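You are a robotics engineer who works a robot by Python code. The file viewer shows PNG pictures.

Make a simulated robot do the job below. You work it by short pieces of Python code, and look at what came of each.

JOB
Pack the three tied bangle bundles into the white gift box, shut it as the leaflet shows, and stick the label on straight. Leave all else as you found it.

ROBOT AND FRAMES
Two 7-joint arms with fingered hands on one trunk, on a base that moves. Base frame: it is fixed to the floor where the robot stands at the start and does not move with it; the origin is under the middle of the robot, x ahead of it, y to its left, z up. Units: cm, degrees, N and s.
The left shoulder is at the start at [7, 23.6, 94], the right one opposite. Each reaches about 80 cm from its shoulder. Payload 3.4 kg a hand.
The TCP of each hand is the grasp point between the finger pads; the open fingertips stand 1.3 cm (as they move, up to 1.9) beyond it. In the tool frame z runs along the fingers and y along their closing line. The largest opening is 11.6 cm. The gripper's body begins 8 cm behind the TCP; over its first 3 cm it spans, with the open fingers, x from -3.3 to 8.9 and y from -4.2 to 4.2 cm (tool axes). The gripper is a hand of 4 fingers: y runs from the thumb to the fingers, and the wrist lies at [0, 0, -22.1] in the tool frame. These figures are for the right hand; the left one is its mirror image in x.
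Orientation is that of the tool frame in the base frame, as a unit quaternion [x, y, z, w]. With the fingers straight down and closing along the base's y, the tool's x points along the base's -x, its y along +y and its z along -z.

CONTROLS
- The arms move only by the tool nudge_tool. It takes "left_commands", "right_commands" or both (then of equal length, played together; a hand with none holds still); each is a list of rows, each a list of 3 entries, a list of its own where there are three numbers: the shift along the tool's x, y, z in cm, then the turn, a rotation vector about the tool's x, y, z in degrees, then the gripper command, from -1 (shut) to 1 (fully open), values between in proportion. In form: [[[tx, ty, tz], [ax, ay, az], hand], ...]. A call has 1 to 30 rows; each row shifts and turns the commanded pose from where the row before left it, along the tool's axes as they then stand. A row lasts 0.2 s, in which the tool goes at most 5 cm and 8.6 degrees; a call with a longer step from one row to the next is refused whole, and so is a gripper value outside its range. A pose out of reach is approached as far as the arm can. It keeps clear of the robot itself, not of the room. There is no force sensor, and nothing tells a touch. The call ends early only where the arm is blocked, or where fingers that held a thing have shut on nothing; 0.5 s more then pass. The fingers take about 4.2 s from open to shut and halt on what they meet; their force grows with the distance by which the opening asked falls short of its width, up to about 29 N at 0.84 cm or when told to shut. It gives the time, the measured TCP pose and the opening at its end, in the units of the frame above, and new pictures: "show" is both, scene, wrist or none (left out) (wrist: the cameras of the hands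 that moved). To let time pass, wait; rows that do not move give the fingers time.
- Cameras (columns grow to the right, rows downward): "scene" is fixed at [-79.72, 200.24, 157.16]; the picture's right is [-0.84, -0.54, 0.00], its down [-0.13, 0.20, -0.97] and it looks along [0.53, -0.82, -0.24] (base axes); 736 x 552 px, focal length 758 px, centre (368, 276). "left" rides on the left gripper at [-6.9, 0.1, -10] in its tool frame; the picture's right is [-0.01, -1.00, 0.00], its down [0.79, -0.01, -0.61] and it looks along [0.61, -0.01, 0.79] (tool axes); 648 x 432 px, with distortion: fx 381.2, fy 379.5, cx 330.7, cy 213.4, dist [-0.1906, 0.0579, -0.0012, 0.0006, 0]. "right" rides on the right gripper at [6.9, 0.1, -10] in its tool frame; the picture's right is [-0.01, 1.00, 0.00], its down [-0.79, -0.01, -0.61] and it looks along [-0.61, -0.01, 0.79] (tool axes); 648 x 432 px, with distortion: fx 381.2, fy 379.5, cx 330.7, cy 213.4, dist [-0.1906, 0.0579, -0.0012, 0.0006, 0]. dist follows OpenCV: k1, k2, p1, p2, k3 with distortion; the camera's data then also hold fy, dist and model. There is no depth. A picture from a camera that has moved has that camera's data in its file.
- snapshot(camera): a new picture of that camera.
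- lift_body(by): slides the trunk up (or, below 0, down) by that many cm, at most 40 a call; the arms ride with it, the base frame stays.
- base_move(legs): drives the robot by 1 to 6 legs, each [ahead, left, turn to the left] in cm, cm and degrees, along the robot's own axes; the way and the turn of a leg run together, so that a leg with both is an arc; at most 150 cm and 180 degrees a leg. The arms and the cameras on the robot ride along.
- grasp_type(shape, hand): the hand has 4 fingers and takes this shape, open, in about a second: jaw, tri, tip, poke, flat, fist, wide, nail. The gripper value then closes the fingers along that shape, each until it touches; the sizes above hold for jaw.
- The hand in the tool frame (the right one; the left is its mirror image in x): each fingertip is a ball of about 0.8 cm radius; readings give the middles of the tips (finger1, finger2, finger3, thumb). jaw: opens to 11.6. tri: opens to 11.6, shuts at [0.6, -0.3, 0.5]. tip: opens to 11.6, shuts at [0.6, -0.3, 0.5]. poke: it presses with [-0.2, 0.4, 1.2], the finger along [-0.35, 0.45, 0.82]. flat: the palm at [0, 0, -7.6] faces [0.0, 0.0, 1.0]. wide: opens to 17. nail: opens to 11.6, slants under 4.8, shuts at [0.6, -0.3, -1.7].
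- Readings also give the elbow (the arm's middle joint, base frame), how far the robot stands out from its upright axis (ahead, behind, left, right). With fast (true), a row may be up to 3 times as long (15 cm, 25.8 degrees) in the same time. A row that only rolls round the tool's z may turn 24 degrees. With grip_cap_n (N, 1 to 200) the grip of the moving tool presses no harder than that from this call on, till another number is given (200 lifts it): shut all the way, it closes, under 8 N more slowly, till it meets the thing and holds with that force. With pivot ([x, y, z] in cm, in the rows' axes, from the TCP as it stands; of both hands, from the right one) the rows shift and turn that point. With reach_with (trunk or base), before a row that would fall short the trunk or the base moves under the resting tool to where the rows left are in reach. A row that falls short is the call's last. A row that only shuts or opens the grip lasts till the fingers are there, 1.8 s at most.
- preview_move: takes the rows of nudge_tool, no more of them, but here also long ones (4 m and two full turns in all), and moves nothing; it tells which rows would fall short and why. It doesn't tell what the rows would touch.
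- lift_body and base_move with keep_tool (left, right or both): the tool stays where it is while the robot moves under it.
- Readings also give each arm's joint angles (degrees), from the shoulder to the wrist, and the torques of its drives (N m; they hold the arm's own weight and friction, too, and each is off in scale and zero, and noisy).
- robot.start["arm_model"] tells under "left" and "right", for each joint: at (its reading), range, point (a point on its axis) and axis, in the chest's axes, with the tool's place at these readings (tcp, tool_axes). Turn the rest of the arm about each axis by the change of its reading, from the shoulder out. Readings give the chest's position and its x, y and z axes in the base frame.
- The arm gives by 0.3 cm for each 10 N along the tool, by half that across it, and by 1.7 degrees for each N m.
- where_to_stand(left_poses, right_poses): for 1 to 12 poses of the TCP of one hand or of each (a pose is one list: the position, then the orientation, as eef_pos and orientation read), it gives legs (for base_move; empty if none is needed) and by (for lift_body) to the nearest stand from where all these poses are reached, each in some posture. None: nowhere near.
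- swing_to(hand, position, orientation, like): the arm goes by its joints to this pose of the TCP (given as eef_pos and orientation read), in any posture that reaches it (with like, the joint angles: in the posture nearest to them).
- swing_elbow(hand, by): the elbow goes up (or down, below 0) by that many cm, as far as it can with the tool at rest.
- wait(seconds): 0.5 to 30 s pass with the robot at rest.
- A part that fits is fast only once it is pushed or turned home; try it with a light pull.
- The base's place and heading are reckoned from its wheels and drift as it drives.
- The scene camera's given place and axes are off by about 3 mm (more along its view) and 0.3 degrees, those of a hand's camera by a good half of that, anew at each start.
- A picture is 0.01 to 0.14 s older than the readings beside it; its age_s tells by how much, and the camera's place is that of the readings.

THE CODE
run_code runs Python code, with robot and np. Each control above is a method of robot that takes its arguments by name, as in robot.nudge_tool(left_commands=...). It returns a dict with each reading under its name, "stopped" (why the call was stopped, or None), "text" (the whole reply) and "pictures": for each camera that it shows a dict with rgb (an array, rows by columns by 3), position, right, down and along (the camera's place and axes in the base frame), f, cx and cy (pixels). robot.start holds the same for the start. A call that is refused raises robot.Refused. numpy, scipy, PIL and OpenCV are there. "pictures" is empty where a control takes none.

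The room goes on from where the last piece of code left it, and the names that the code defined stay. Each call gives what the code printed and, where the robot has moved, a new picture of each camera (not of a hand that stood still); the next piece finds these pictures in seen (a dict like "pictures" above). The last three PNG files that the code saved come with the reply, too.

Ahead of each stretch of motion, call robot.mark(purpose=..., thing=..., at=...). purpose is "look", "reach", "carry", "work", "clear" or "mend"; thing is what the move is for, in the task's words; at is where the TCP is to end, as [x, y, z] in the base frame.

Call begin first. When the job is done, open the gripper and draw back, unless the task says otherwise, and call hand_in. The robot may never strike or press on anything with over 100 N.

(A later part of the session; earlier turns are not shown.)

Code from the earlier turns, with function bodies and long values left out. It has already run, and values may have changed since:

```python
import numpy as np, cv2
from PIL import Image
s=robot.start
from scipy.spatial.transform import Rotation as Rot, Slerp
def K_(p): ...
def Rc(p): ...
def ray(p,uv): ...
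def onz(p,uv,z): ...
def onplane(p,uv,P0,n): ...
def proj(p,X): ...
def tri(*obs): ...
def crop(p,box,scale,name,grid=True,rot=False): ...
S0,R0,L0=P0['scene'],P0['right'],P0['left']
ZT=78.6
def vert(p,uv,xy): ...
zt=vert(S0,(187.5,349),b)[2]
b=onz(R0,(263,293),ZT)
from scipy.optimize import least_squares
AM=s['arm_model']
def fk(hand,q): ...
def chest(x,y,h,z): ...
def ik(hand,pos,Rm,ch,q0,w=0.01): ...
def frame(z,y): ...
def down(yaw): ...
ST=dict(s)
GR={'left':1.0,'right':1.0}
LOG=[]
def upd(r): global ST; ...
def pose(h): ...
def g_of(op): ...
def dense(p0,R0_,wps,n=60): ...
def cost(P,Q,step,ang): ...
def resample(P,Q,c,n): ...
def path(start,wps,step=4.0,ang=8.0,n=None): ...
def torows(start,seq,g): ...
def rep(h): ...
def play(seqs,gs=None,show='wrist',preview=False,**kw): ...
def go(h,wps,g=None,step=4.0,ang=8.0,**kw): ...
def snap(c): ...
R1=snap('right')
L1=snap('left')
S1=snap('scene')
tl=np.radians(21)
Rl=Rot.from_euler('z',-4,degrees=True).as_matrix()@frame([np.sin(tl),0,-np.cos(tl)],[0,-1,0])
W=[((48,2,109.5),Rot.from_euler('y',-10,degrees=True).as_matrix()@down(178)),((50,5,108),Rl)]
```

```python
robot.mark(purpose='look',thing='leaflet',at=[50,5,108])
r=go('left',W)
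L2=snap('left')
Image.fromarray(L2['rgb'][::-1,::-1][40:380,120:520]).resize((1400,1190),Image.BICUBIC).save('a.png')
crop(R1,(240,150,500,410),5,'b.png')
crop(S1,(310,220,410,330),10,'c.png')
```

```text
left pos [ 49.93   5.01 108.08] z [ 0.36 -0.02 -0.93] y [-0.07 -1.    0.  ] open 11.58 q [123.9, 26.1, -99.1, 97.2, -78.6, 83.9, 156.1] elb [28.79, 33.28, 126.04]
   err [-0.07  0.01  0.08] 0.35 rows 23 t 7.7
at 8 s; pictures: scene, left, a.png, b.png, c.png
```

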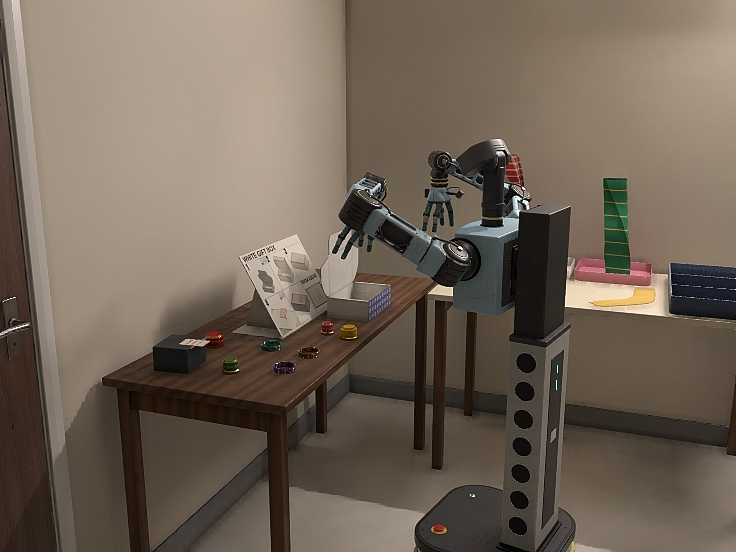

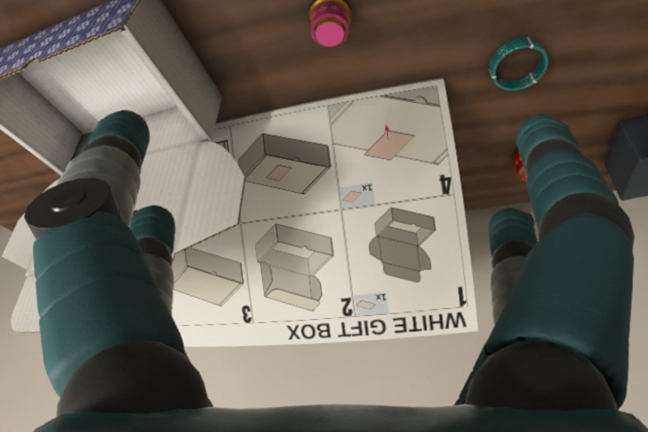

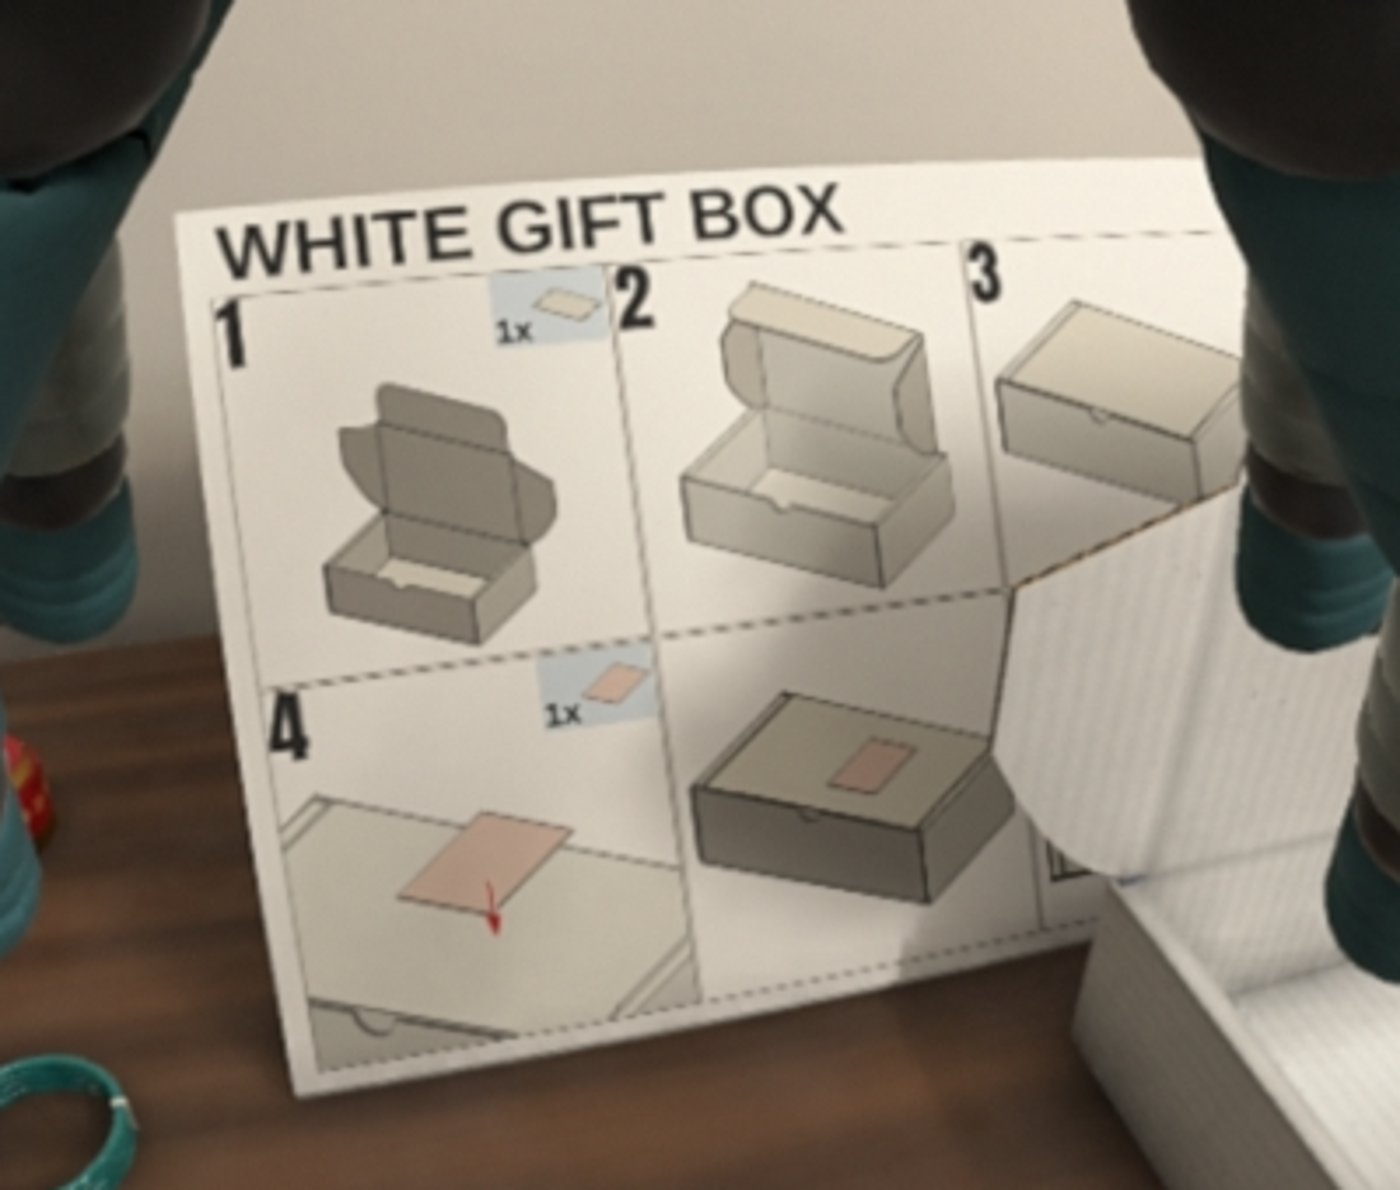

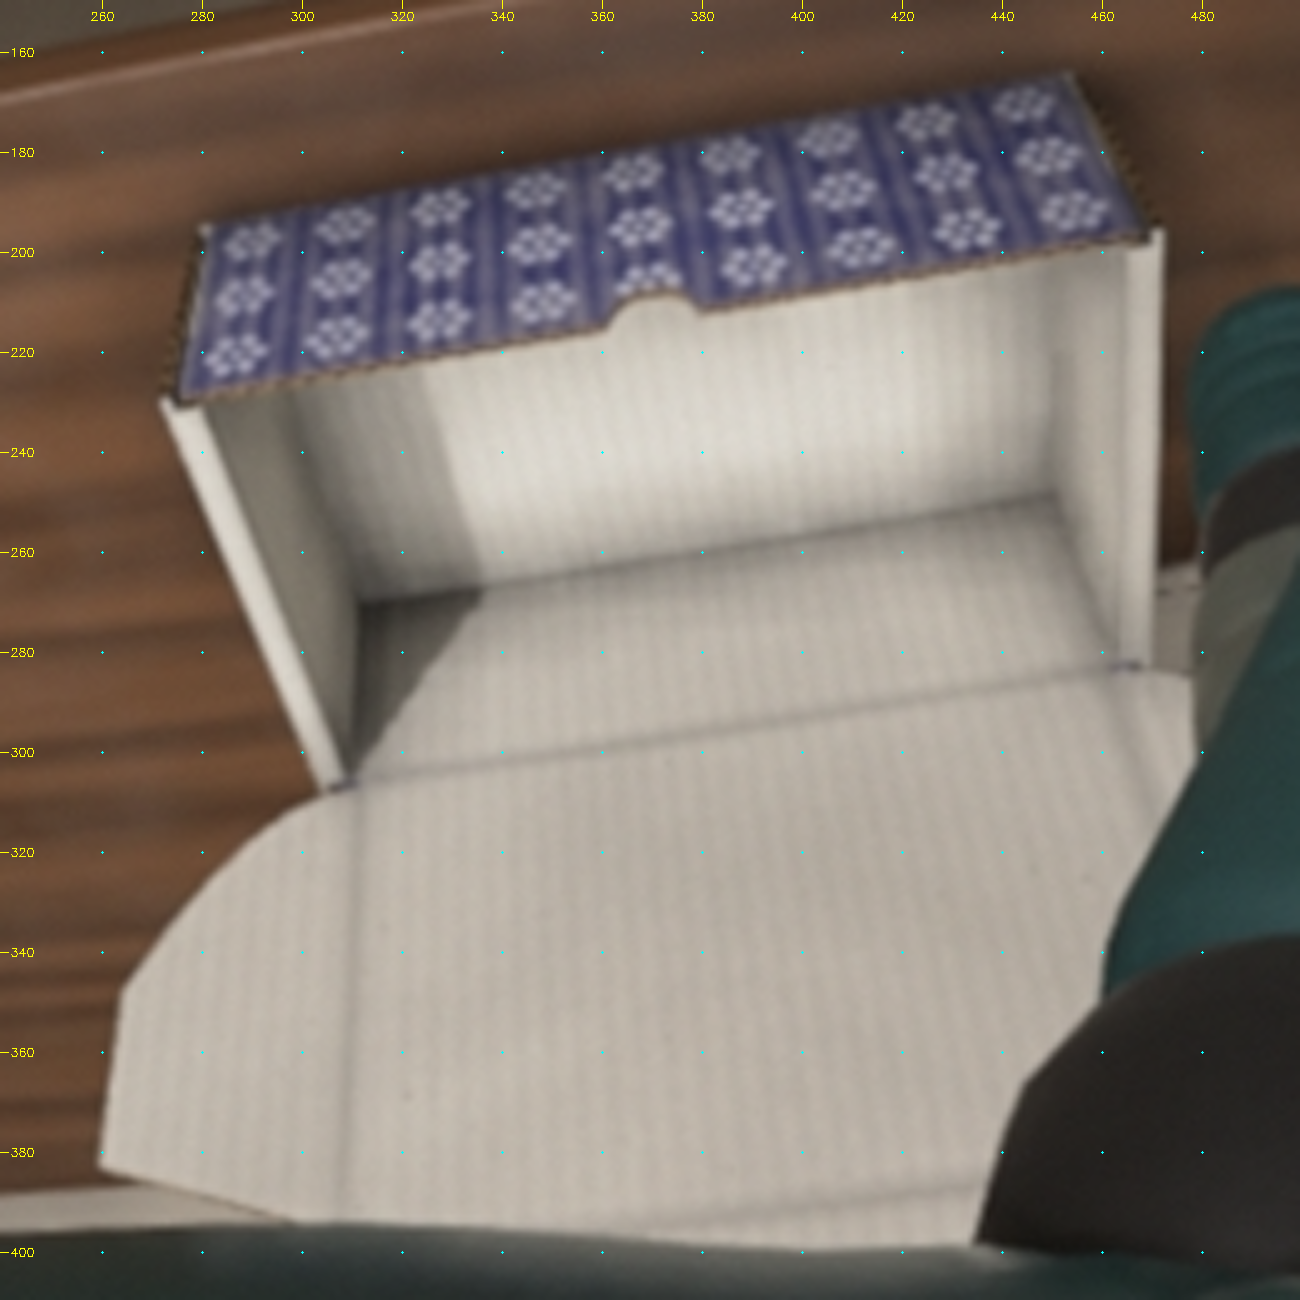

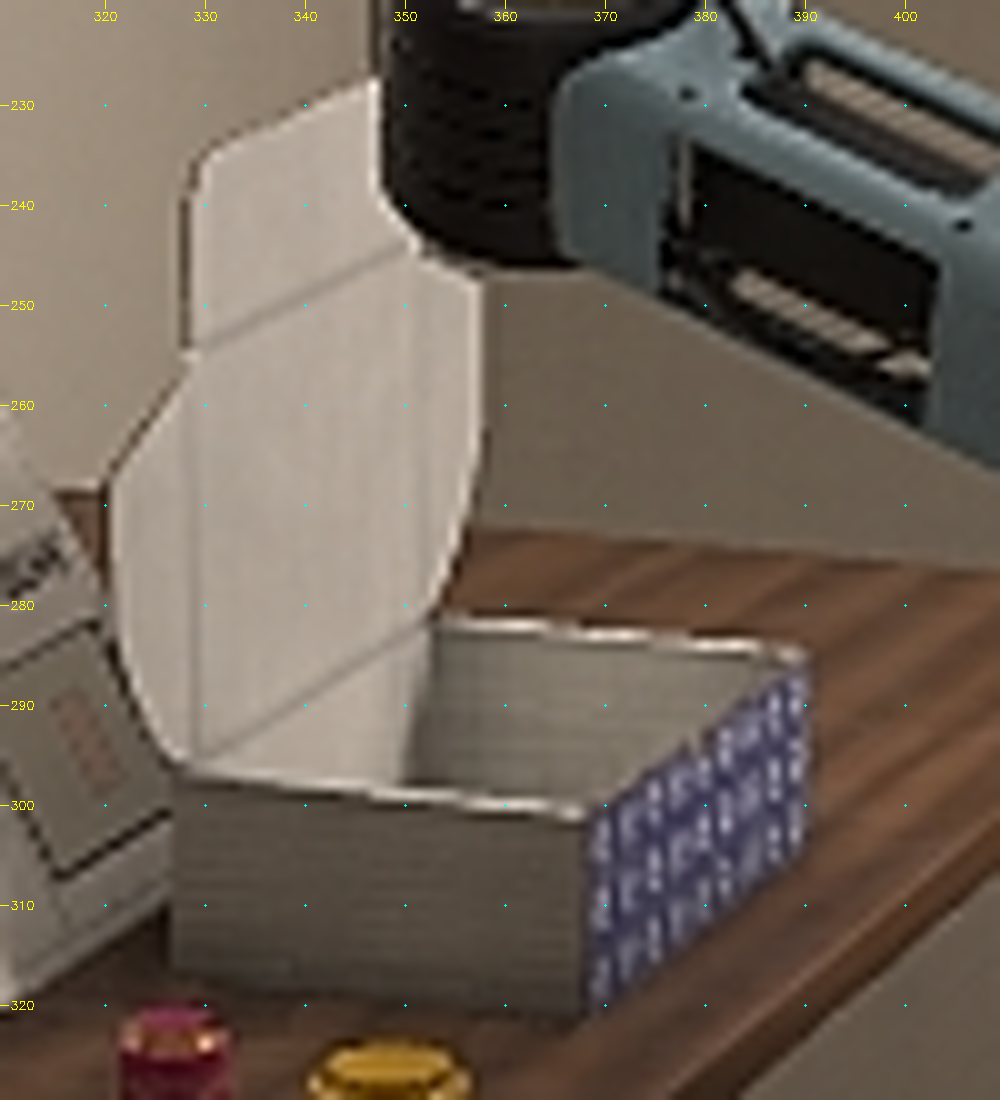

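```python
crop(L2,(0,0,270,340),4,'a.png')
pts={
'FR bot':[(R0,(262,293)),(R1,(279.5,194.5)),(S1,(390,305))],
'FR top':[(R0,(249.5,357.5)),(R1,(271.5,229.5)),(S1,(390,284.7))],
'notchR':[(R0,(374.5,344)),(R1,(361,215.5))],
'notchL':[(R0,(400,340)),(R1,(379.5,212))],
'FL top':[(R1,(472.5,195.5)),(S1,(368,301.5))],
'FL bot':[(R1,(455,164)),(S1,(368,321.5))],
'BL top':[(R1,(470,283.5)),(S1,(326.5,296.7)),(L2,(201,129))],
'BR top':[(R1,(304,308)),(S1,(352.5,281.3))],
'BR in bot':[(R0,(306.5,369)),(R1,(311,270.5))],
'wingR top':[(R1,(259.5,383)),(S1,(357.5,247.5))],
'wingL top':[(L2,(230,211.5)),(S1,(320.5,267))],
}
for k,v in pts.items(): print(k,*tri(*v))
print('teal',onz(L2,(519,64),79.7),tri((L2,(519,64)),(S0,(271,345))))
```

```text
FR bot [ 61.85 -37.37  77.56] [0.53, 0.7, 1.22]
FR top [ 62.1  -37.63  85.24] [0.51, 0.81, 1.31]
notchR [ 59.   -26.56  85.19] [0.04, 0.04]
notchL [ 58.52 -24.37  85.17] [0.01, 0.01]
FL top [ 56.66 -13.16  85.72] [0.75, 0.75]
FL bot [ 56.63 -13.32  78.43] [0.84, 0.84]
BL top [ 71.33 -10.39  85.54] [0.07, 1.66, 1.69]
BR top [ 77.43 -34.33  85.51] [0.78, 0.78]
BR in bot [ 76.01 -33.6   77.84] [0.03, 0.03]
wingR top [ 78.89 -39.92  97.46] [0.86, 0.86]
wingL top [71.02 -5.64 97.03] [1.37, 1.37]
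teal [66.27 25.36 79.7 ] (array([67.6 , 26.18, 79.12]), [0.76, 0.76])
at 8 s; pictures: a.png
```

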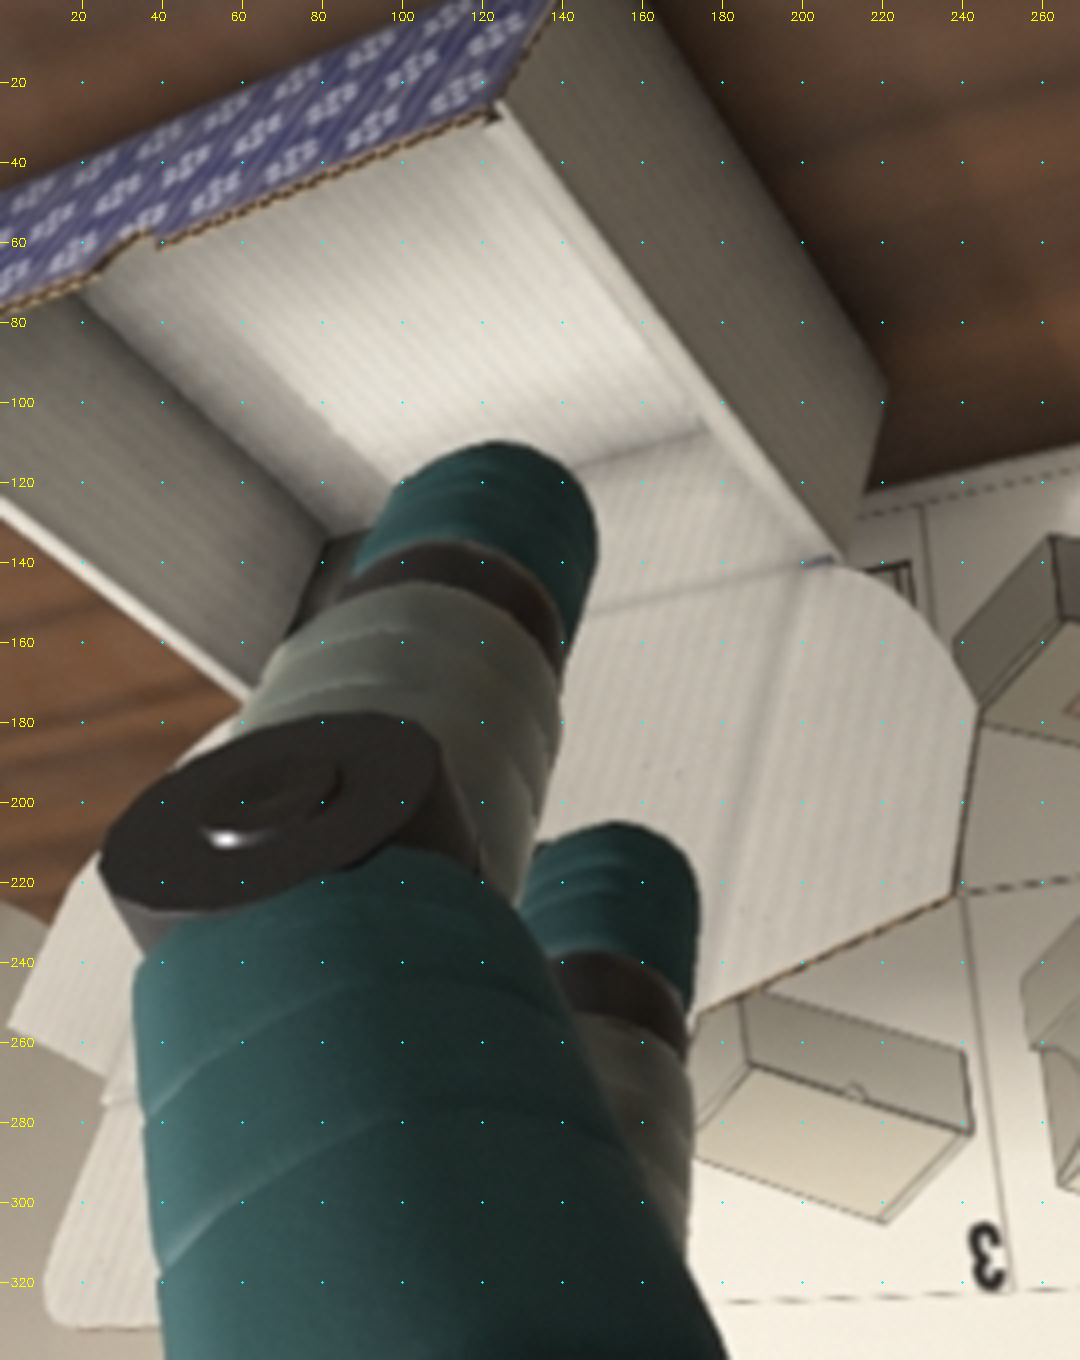

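```python
def boxT(b):
    R=Rot.from_euler('z',b[2],degrees=True).as_matrix(); return np.array([b[0],b[1],0]),R
def adj(p,rv,dt=(0,0,0)):
    q=dict(p);M=Rc(p)@Rot.from_rotvec(np.radians(rv)).as_matrix()
    q['position']=np.array(p['position'])+Rc(p)@np.array(dt,float);q['right'],q['down'],q['along']=M.T;return q
def model(x):
    cx,cy,yaw,D,Wd,zt,zr,wt,nw,wh,ww=x[:11]
    return {'FRb':(-D/2,-Wd/2+.2,zt),'FRt':(-D/2,-Wd/2,zr),'FLt':(-D/2,Wd/2,zr),'FLb':(-D/2,Wd/2-.2,zt),'nR':(-D/2+.15,-nw,zr),'nL':(-D/2+.15,nw,zr),
     'BLt':(D/2,Wd/2,zr),'BRt':(D/2,-Wd/2,zr),'BRi':(D/2-.3,-Wd/2+wt,zt+.2),'BLi':(D/2-.3,Wd/2-wt,zt+.2),'BLb':(D/2,Wd/2,zt),
     'FRi':(-D/2+.3,-Wd/2+wt,zr),'FLi':(-D/2+.3,Wd/2-wt,zr),'wR':(D/2+x[11],-ww,wh),'wL':(D/2+x[11],ww,wh)}
obs=[('FRb','r',R0,(262,293)),('FRb','r',R1,(279.5,194.5)),('FRb','s',S1,(390,305)),
('FRt','r',R0,(249.5,357.5)),('FRt','r',R1,(271.5,229.5)),('FRt','s',S1,(390,284.7)),
('nR','r',R0,(374.5,344)),('nR','r',R1,(361,215.5)),('nL','r',R0,(400,340)),('nL','r',R1,(379.5,212)),('nL','l',L2,(38.5,61)),('nR','l',L2,(23,68.5)),
('FLt','r',R1,(472.5,195.5)),('FLt','s',S1,(368,301.5)),('FLt','l',L2,(125,24)),('FLb','r',R1,(455,164)),('FLb','s',S1,(368,321.5)),
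('BLt','r',R1,(470,283.5)),('BLt','s',S1,(326.5,296.7)),('BLt','l',L2,(211,139)),('BRt','r',R1,(304,308)),('BRt','s',S1,(352.5,281.3)),
('BRi','r',R0,(306.5,369)),('BRi','r',R1,(311,270.5)),('BRi','l',L2,(81,134.5)),('BLi','r',R1,(450.5,248.5)),('BLb','l',L2,(222,95)),('BLb','s',S1,(326.5,317)),
('FRi','r',R1,(280,230.5)),('FLi','r',R1,(465,199)),('wR','r',R1,(259.5,383)),('wR','s',S1,(357.5,247.5)),('wL','l',L2,(238,223)),('wL','s',S1,(320.5,267))]
def res(x):
    o,R=boxT(x);m=model(x);e=[]
    rv={'r':x[12:15],'l':x[15:18],'s':x[18:21]};dt={'r':x[21:24],'l':x[24:27],'s':x[27:30]}
    for k,c,p,uv in obs: e+=list(proj(adj(p,rv[c],dt[c]),o+R@m[k])-uv)
    return np.r_[np.array(e)/.7,x[12:18]/.2,x[18:21]/.3,x[21:27]/.18,x[27:30]/.35]
x0=np.r_[66,-24,12.7,16,25,78,85.3,1,1.1,97,18,0,np.zeros(18)]
f=least_squares(res,x0);print(f.x,f.fun.round(1))
BX=f.x.copy()
```

```text
[ 66.05 -23.75  11.67  15.7   24.77  77.74  85.33   0.95   1.12  97.37  17.76  -0.13   0.1    0.11  -0.11  -0.02   0.18   0.14  -0.19   0.3   -0.13   0.05
  -0.04  -0.17  -0.08   0.01   0.18  -0.01   0.12  -0.11] [-0.1  0.5  0.2  0.7  0.9 -1.2 -0.5 -0.8  0.4  0.   1.5 -0.  -0.2  0.2  0.6 -0.1  0.7  0.8  0.4  0.4 -0.6  0.8 -0.3 -1.   0.1 -0.1 -0.5 -0.2  0.6  0.4 -1.
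  0.  -0.3  0.9 -0.1 -1.1 -0.5  0.4 -0.6  0.3 -0.4 -0.3 -0.3 -0.6 -0.5  0.2  0.1  0.1  2.1 -0.7  1.2 -0.4 -0.5  0.4 -0.2  0.7 -0.3 -0.6 -0.3 -0.3 -0.   0.4
  0.4 -0.  -0.3 -0.3 -1.   0.1  0.5  0.6 -0.6 -0.1  0.9  0.7 -0.6  1.  -0.4  0.3 -0.2 -0.9 -0.4  0.   1.  -0.   0.3 -0.3]
at 8 s; pictures: none, as the robot has not moved
```

```python
CAL={'right':(BX[12:15],BX[21:24]),'left':(BX[15:18],BX[24:27]),'scene':(BX[18:21],BX[27:30])}
def cal(p,c): return adj(p,*CAL[c])
def csnap(c): return cal(snap(c),c)
ZT=77.75;ZR=85.33
Sc=cal(S1,'scene');L2c=cal(L2,'left');R1c=cal(R1,'right')
BO,BR=boxT(BX)
def tob(X): return (np.array(X)-BO)@BR
def fromb(X): return BO+BR@np.array(X,float)
for n,u,h in [('teal',(271,345),1.0),('brown',(308,352),1.0),('purple',(284.5,367),1.0),('green',(230.5,371),0),('red',(214,344),0),('pink',(326.8,332),0),('yellow',(348.5,336.5),0),
  ('blk1',(188,373),0),('blk2',(154,370),0),('blk3',(205,358.5),0),('leafL',(282,339),0),('leafR',(326,311.5),0),('standL',(231,332),0),('tab corner',(285,406),0)]:
    X=onz(Sc,u,ZT+h);print(n,X,tob(X))
print('teal',onz(L2c,(519,64),ZT+1))
print('leaf',tob(onz(L2c,(444,79),ZT)),tob(onz(L2c,(216,123),ZT)),tob(onz(R1c,(475,263),ZT)))
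print('table edge',tob(onz(R1c,(240,169),ZT)),tob(onz(R1c,(30,212),ZT)),tob(onz(R1c,(600,101),ZT)))
P=fromb([7.6,0,90]);n=BR[:,0]
for nm,p,u in [('crease R bot',R1c,(312,308)),('crease R top',R1c,(308.5,392)),('crease L bot',R1c,(461,286)),('crL',L2c,(200,143)),('crL2',L2c,(177,246)),('w',R1c,(295,312.5)),('w',R1c,(283,324)),('w',R1c,(264,348)),('w',R1c,(259.5,383)),('w',R1c,(298,394)),('wl',L2c,(244,177)),('wl',L2c,(238,223)),('wl',L2c,(174,253)),('tuck crease',R1c,(420,388.5)),('tuck',L2c,(26,275)),('tuck top',L2c,(35,331)),('tuck side',L2c,(11,318)),('S crease',Sc,(339,249.5)),('S top',Sc,(339,230.5))]:
    print(nm,tob(onplane(p,u,P,n)))
crop(L2,(475,25,565,105),10,'a.png')
```

```text
teal [66.77 26.08 78.75] [10.79 48.65 78.75]
brown [53.13 24.98 78.75] [-2.79 50.33 78.75]
purple [51.11 38.97 78.75] [-1.94 64.44 78.75]
green [63.81 47.92 77.75] [12.31 70.64 77.75]
red [84.47 32.99 77.75] [29.52 51.84 77.75]
pink [61.47  3.41 77.75] [ 1.01 27.52 77.75]
yellow [52.74  3.38 77.75] [-7.55 29.26 77.75]
blk1 [72.92 55.71 77.75] [22.81 76.42 77.75]
blk2 [82.88 59.34 77.75] [33.3  77.96 77.75]
blk3 [77.37 44.3  77.75] [24.86 64.35 77.75]
leafL [69.44 17.3  77.75] [11.63 39.51 77.75]
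leafR [ 75.66 -16.01  77.75] [10.98  5.64 77.75]
standL [88.31 20.87 77.75] [30.83 39.19 77.75]
tab corner [35.1  58.89 77.75] [-13.58  87.19  77.75]
teal [67.12 25.98 78.75]
leaf [12.45 39.75 77.75] [12.1   9.26 77.75] [12.1  15.48 77.75]
table edge [-13.1  -16.23  77.75] [-13.71 -53.8   77.75] [-13.75  32.18  77.75]
crease R bot [  7.6  -11.02  85.78]
crease R top [  7.6  -11.03  99.24]
crease L bot [ 7.6  10.92 85.86]
crL [ 7.6  11.22 85.83]
crL2 [ 7.6  11.41 99.11]
w [  7.6  -13.61  86.22]
w [  7.6  -15.31  88.1 ]
w [  7.6  -17.76  91.95]
w [  7.6  -17.71  97.39]
w [  7.6  -12.37  99.39]
wl [ 7.6  17.76 92.09]
wl [ 7.6  17.86 97.47]
wl [ 7.6  11.23 99.85]
tuck crease [  7.6    2.51 100.46]
tuck [  7.6  -10.68 100.57]
tuck top [  7.6   -5.46 107.36]
tuck side [  7.6  -10.38 105.84]
S crease [  7.6    1.1  100.28]
S top [  7.6    1.   107.25]
at 8 s; pictures: a.png
```

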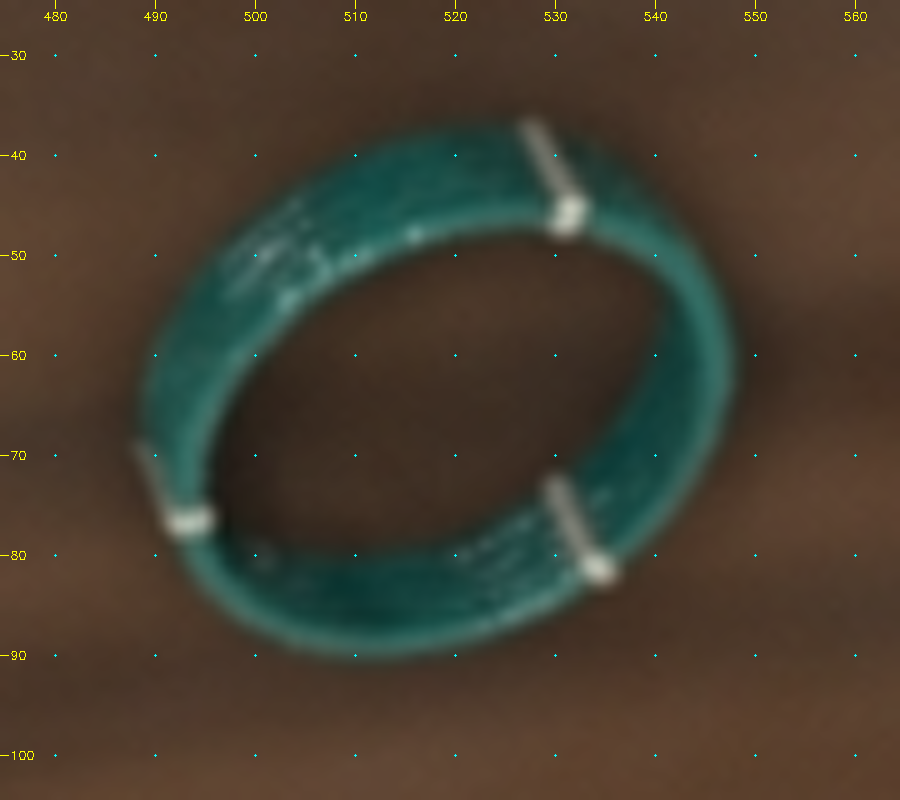

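```python
robot.mark(purpose='reach',thing='bangle bundles',at=fromb([-8,55,98]).round(1).tolist())
r=go('left',[((36,47.7,98),down(273))],step=4.8,show='none')
r=upd(robot.base_move(legs=[[18.8,-27.55,11.67]]))
print(ST['robot x, y, heading'],ST['chest position']);rep('left');rep('right')
L3=csnap('left');R3=csnap('right');S3=csnap('scene')
```

```text
left pos [36.2  47.89 97.8 ] z [ 0.   -0.01 -1.  ] y [ 0.05 -1.    0.01] open 11.58 q [117.9, 96.7, -101.4, 108.0, -87.6, 106.3, 105.1] elb [6.89, 51.08, 111.31]
   err [ 0.2   0.19 -0.2 ] 0.47 rows 10 t 10.2
[21.49, -25.37, 11.3] [22.31, -25.28, 111.84]
left pos [48.   28.62 97.89] z [-0. -0. -1.] y [ 0.25 -0.97 -0.  ] open 11.58 q [118.0, 96.9, -101.2, 108.3, -87.8, 106.7, 105.0] elb [18.68, 26.47, 111.2]
right pos [ 64.71 -47.28 111.64] z [-0.  0. -1.] y [-0.2   0.98  0.  ] open 11.59 q [128.1, 68.0, -92.6, 109.6, -63.9, 115.3, 137.2] elb [47.9, -68.92, 120.14]
at 12 s; pictures: scene, right, left
```

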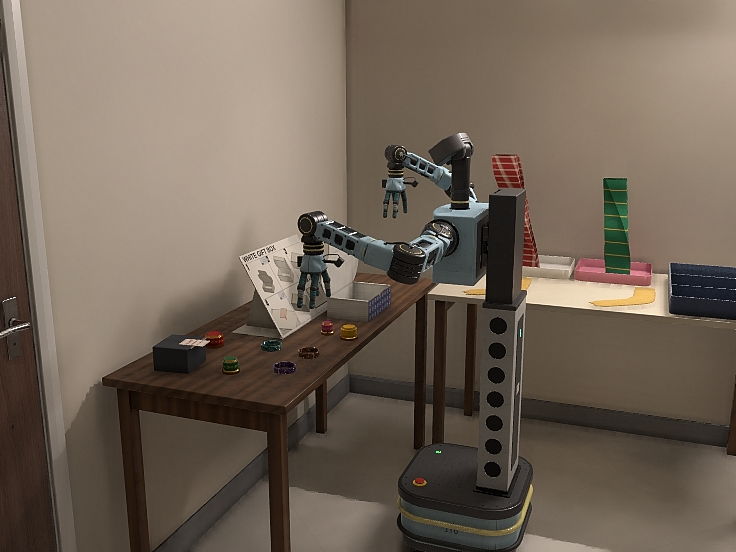

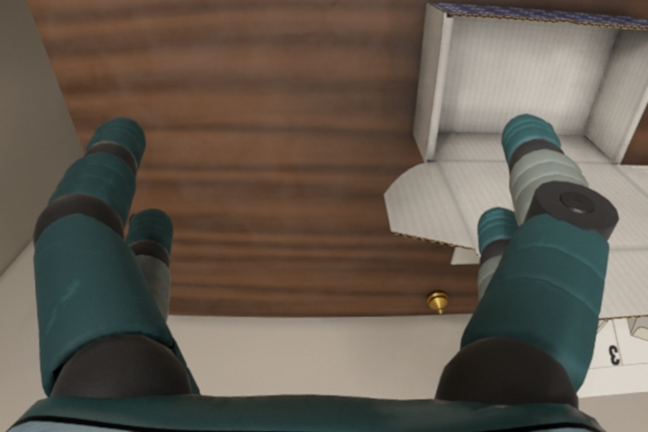

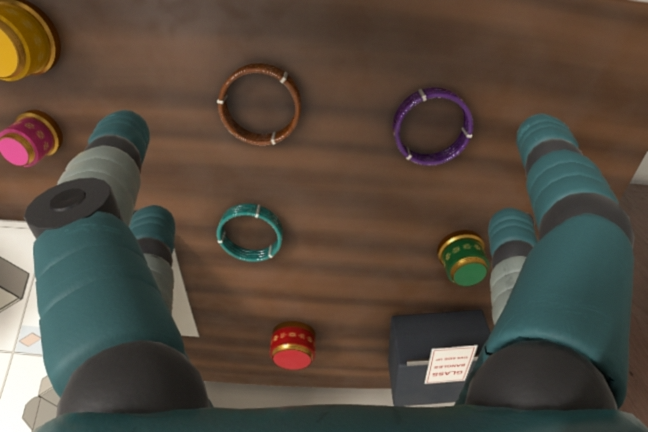

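```python
crop(L3,(200,50,490,275),5,'a.png')
crop(L3,(380,300,500,415),10,'b.png')
crop(R3,(370,0,648,330),4,'c.png')
```

```text
at 12 s; pictures: a.png, b.png, c.png
```

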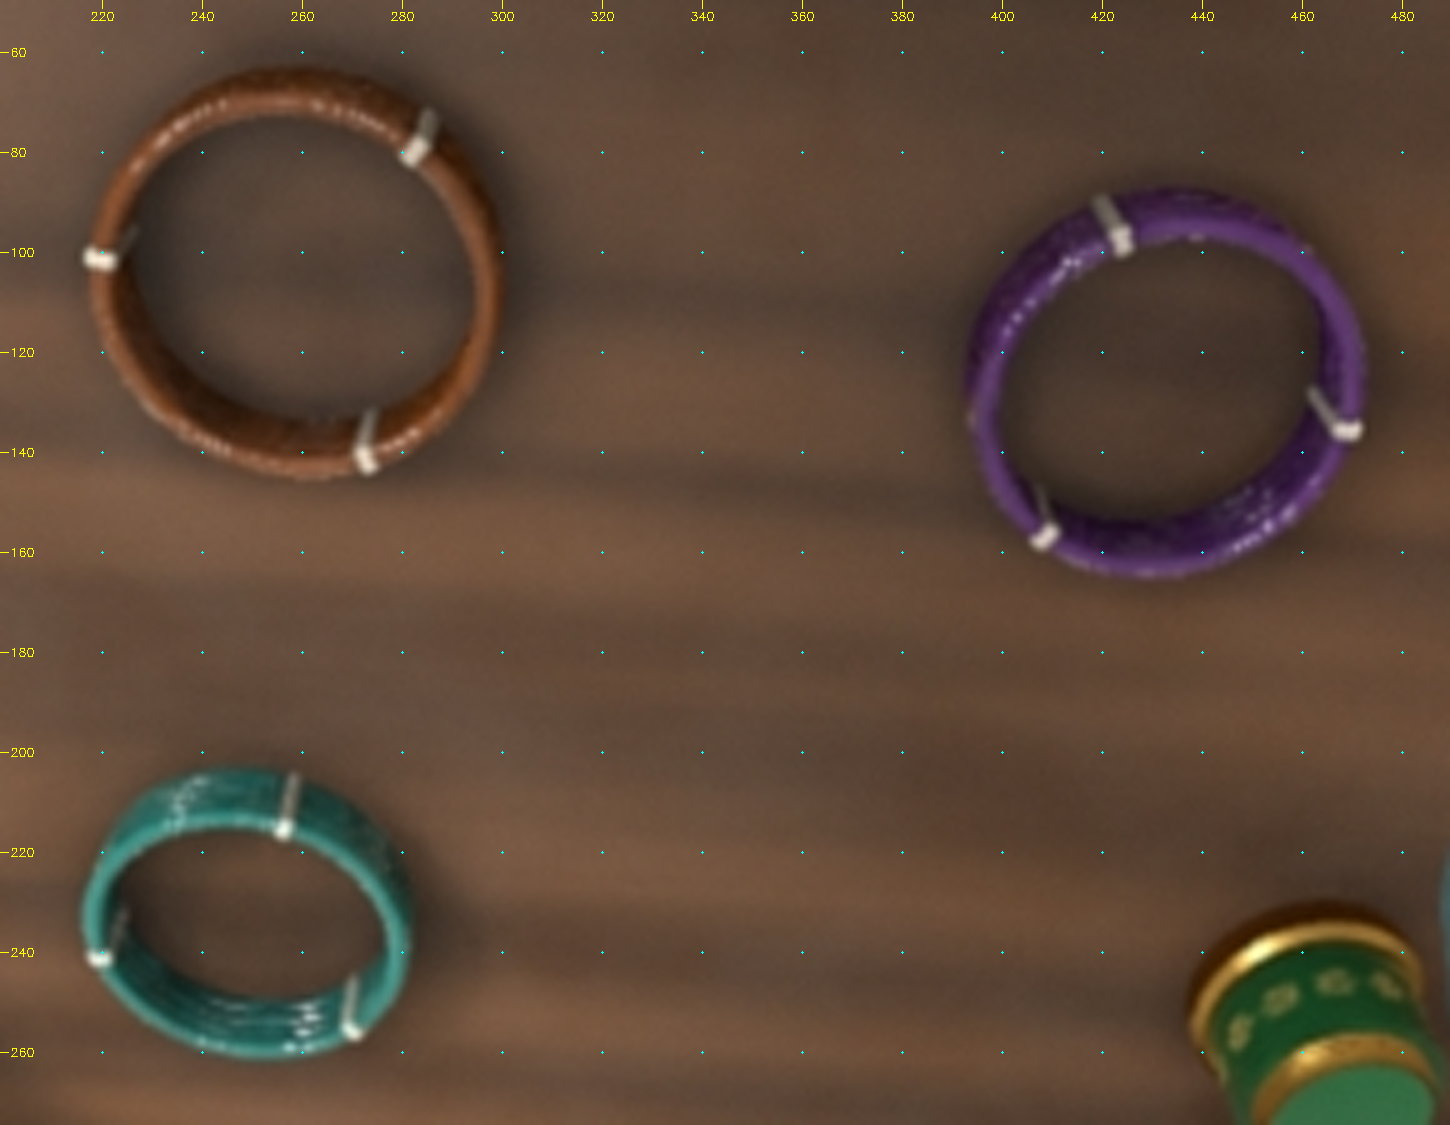

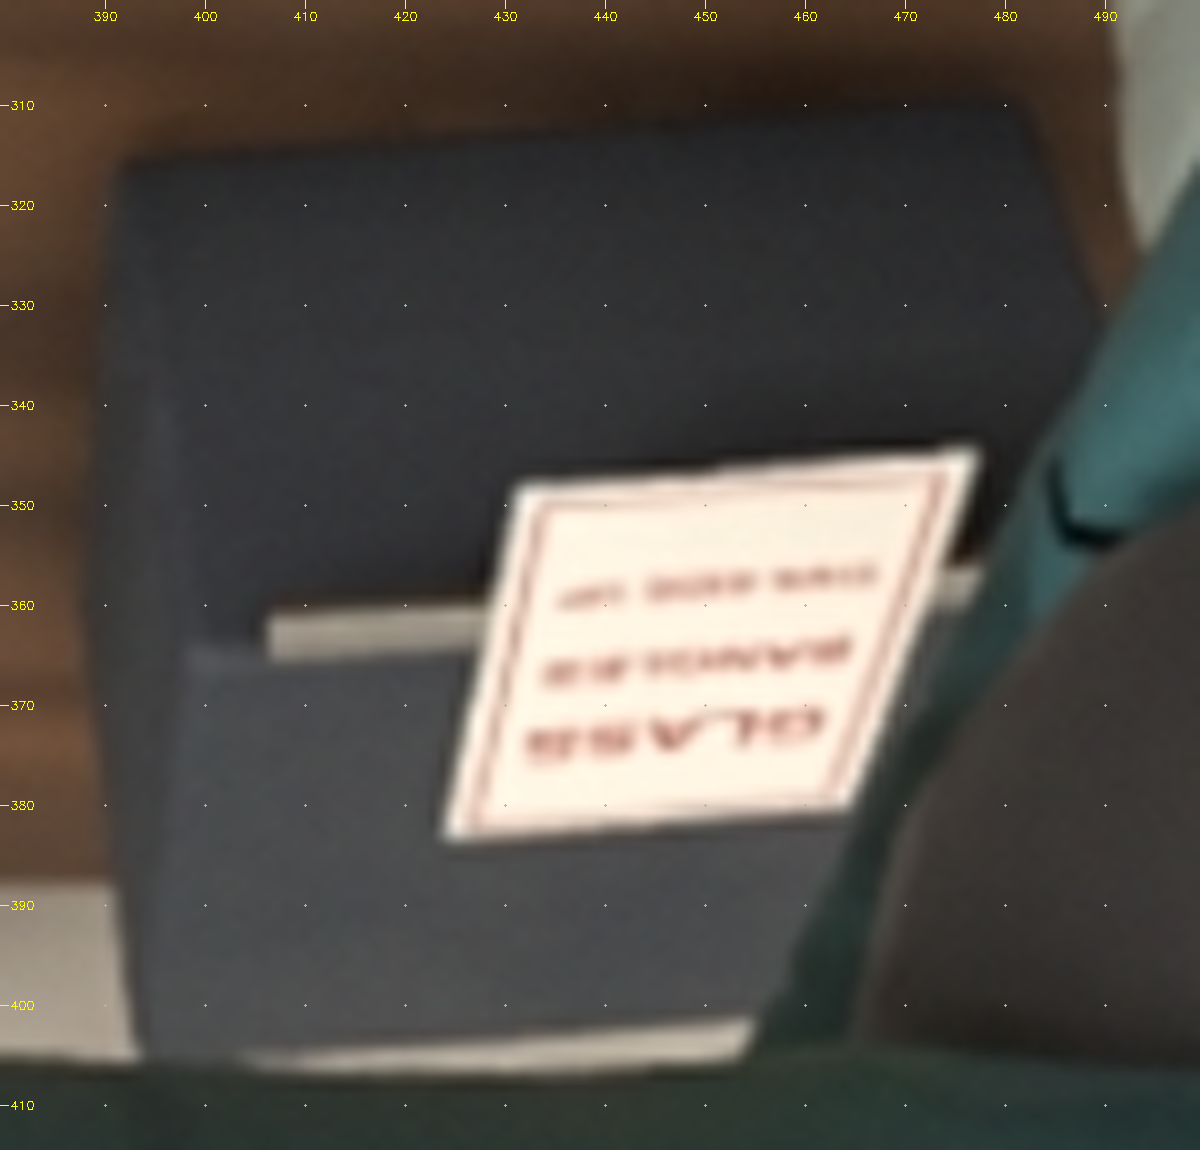

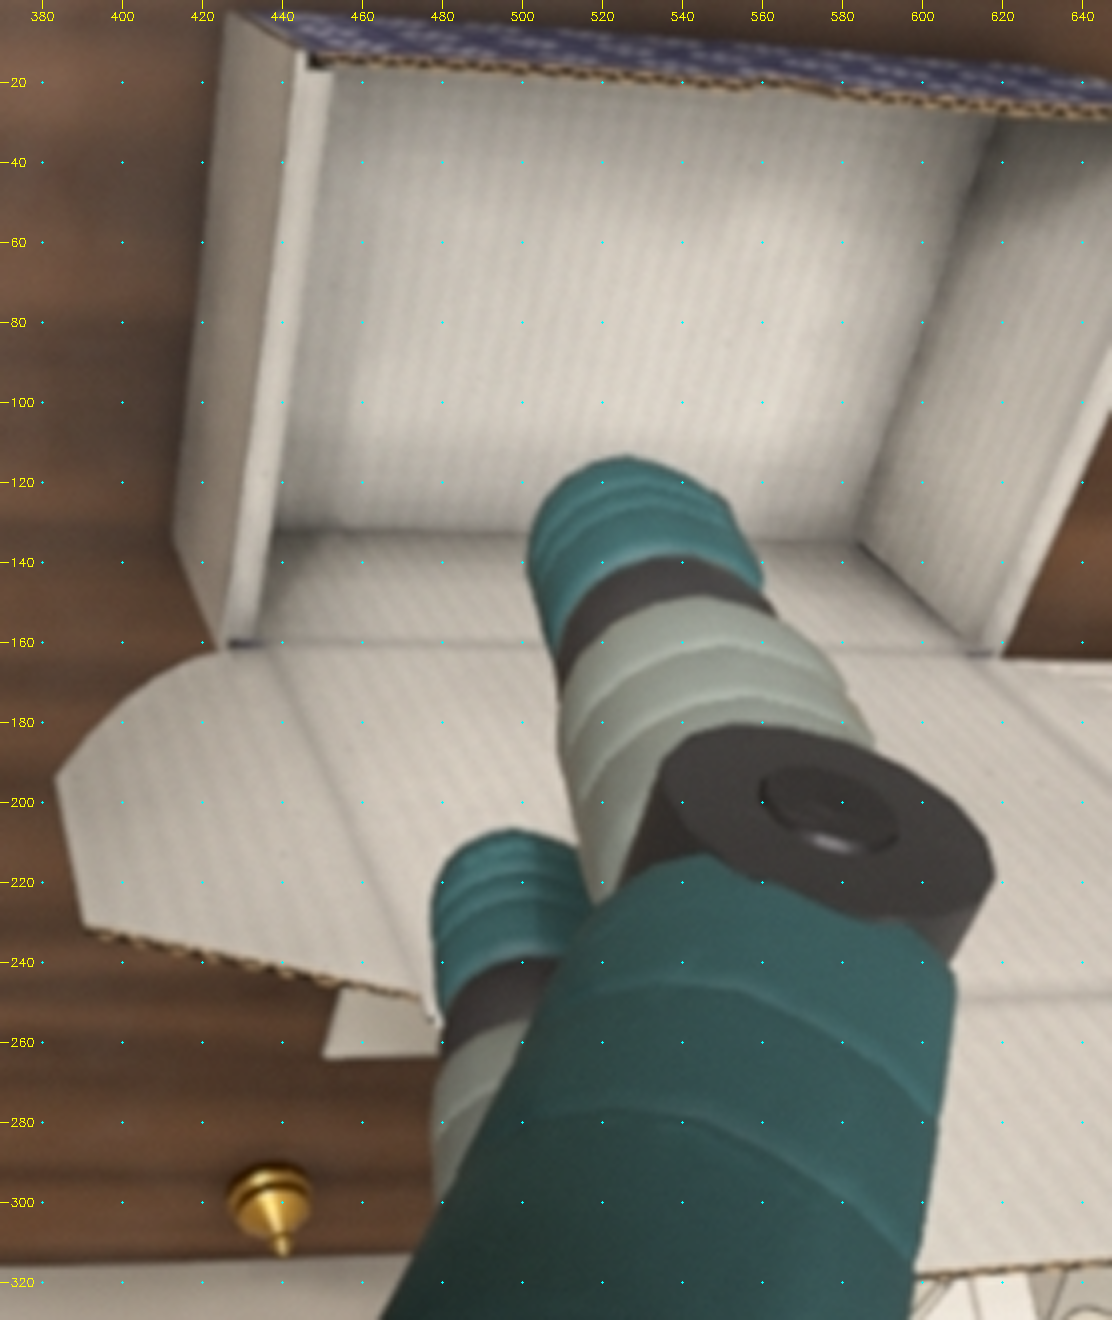

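```python
def circ(P):
    P=np.array(P)[:,:2];A=np.c_[2*P,np.ones(len(P))];x=np.linalg.lstsq(A,(P**2).sum(1),rcond=None)[0];return x[:2],np.sqrt(x[2]+x[0]**2+x[1]**2)
for n,b,t in [('teal',(258.3,204.5),(256.5,214)),('purple',(420,89),(423.3,96)),('brown',(285.7,72),(283.7,78))]:
    B=onz(L3,b,ZT);print(n,'h',vert(L3,t,B)[2]-ZT)
RING={}
for n,U in [('brown',[(217.3,104),(257,67.5),(299.3,110),(261,145),(229,133),(290,134),(227,81)]),('purple',[(394,131),(437,92.5),(472,124),(430,165),(460,154),(403,155)]),('teal',[(216,233),(246,212),(281.3,239),(252,261.5),(228,254),(272,256)])]:
    c,rr=circ([onz(L3,u,ZT+1.9) for u in U]);RING[n]=c;print(n,c,rr)
def fitbox(obs,x0=None):
    m=model(BX)
    def res(x):
        o,R=boxT(x);return np.concatenate([proj(p,o+R@(np.array(m[k])+[0,0,x[3]]))-uv for k,p,uv in obs]+[[x[3]*5]])
    f=least_squares(res,np.r_[BX[:3],0]);print('box',f.x,'res',f.fun.round(1));return f.x
b=fitbox([('FRt',R3,(443.5,12)),('FRi',R3,(453,17)),('BRt',R3,(425,162)),('BLt',R3,(620,163.5)),('BLi',R3,(584,135)),('wR',R3,(390.5,230)),('FRb',R3,(428,2))])
```

```text
teal h 1.5246542256414841
purple h 1.562544035790296
brown h 1.5828588857309285
brown [53.7  24.22] 3.249498829314868
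purple [51.94 38.34] 3.267347003881309
teal [67.3  25.26] 3.2596832313301567
box [ 65.85 -23.85  11.61  -0.  ] res [ 0.2  0.3  0.5 -0.9 -0.  -0.2 -0.3  0.1 -1.2 -0.6  0.7  1.  -0.6 -0.  -0. ]
at 12 s; pictures: none, as the robot has not moved
```

```python
BX[:3]=b[:3];BO,BR=boxT(BX)
RU={'brown':[(217.3,104),(257,67.5),(299.3,110),(261,145),(229,133),(290,134),(227,81)],'purple':[(394,131),(437,92.5),(472,124),(430,165),(460,154),(403,155)],'teal':[(216,233),(246,212),(281.3,239),(252,261.5),(228,254),(272,256)]}
for n,U in RU.items():
    RING[n],rr=circ([onz(L3,u,ZT+1.5) for u in U]);print(n,RING[n],rr)
c=RING['brown']
robot.mark(purpose='reach',thing='brown bangle bundle',at=[c[0],c[1],ZT+2.1])
r=go('left',[((c[0],c[1],83.5),down(272))],g=g_of(7.6),step=2.2)
print(ST['left_fingertips'])
L4=csnap('left')
def draw(p,polys,name,scale=2,box=None):
    im=cv2.resize(p['rgb'],None,fx=scale,fy=scale,interpolation=cv2.INTER_CUBIC)
    cols=[(255,255,0),(0,255,255),(255,0,255),(0,255,0),(255,80,0)]
    for i,P in enumerate(polys):
        P=np.atleast_2d(np.array(P,float))
        if len(P)>1: P=np.concatenate([np.linspace(a,b_,max(2,int(np.linalg.norm(a-b_)*4)),endpoint=False) for a,b_ in zip(P[:-1],P[1:])])
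        Y=(P-p['position'])@Rc(p);ok=(Y[:,2]>1)&(np.hypot(Y[:,0],Y[:,1])<1.4*Y[:,2])
        if ok.sum()==0: continue
        for u in np.atleast_2d(proj(p,P[ok])): cv2.circle(im,(int((u[0]+.5)*scale),int((u[1]+.5)*scale)),1 if len(P)>1 else 3,cols[i%5],-1)
    if box: im=im[box[1]*scale:box[3]*scale,box[0]*scale:box[2]*scale]
    Image.fromarray(im).save(name)
def ring(c,z,r=3.28): return [(c[0]+r*np.cos(t),c[1]+r*np.sin(t),z) for t in np.linspace(0,2*np.pi,30)]
draw(L4,[ring(RING[n],ZT+1.5) for n in RING],'a.png')
```

```text
brown [53.88 24.19] 3.295487584055964
purple [52.09 38.51] 3.313588356135644
teal [67.67 25.24] 3.305816121516871
left pos [53.62 24.3  83.73] z [ 0.01  0.   -1.  ] y [ 0.04 -1.    0.  ] open 7.63 q [100.8, 85.7, -112.1, 107.7, -92.9, 78.5, 102.8] elb [23.63, 26.76, 111.83]
   err [-0.26  0.11  0.23] 0.46 rows 8 t 15.1
[[-1.86, 4.64, 0.49], [1.94, 4.59, 0.46], [1.94, -4.6, 0.52], [-1.89, -4.68, 0.48]]
at 15 s; pictures: scene, left, a.png
```

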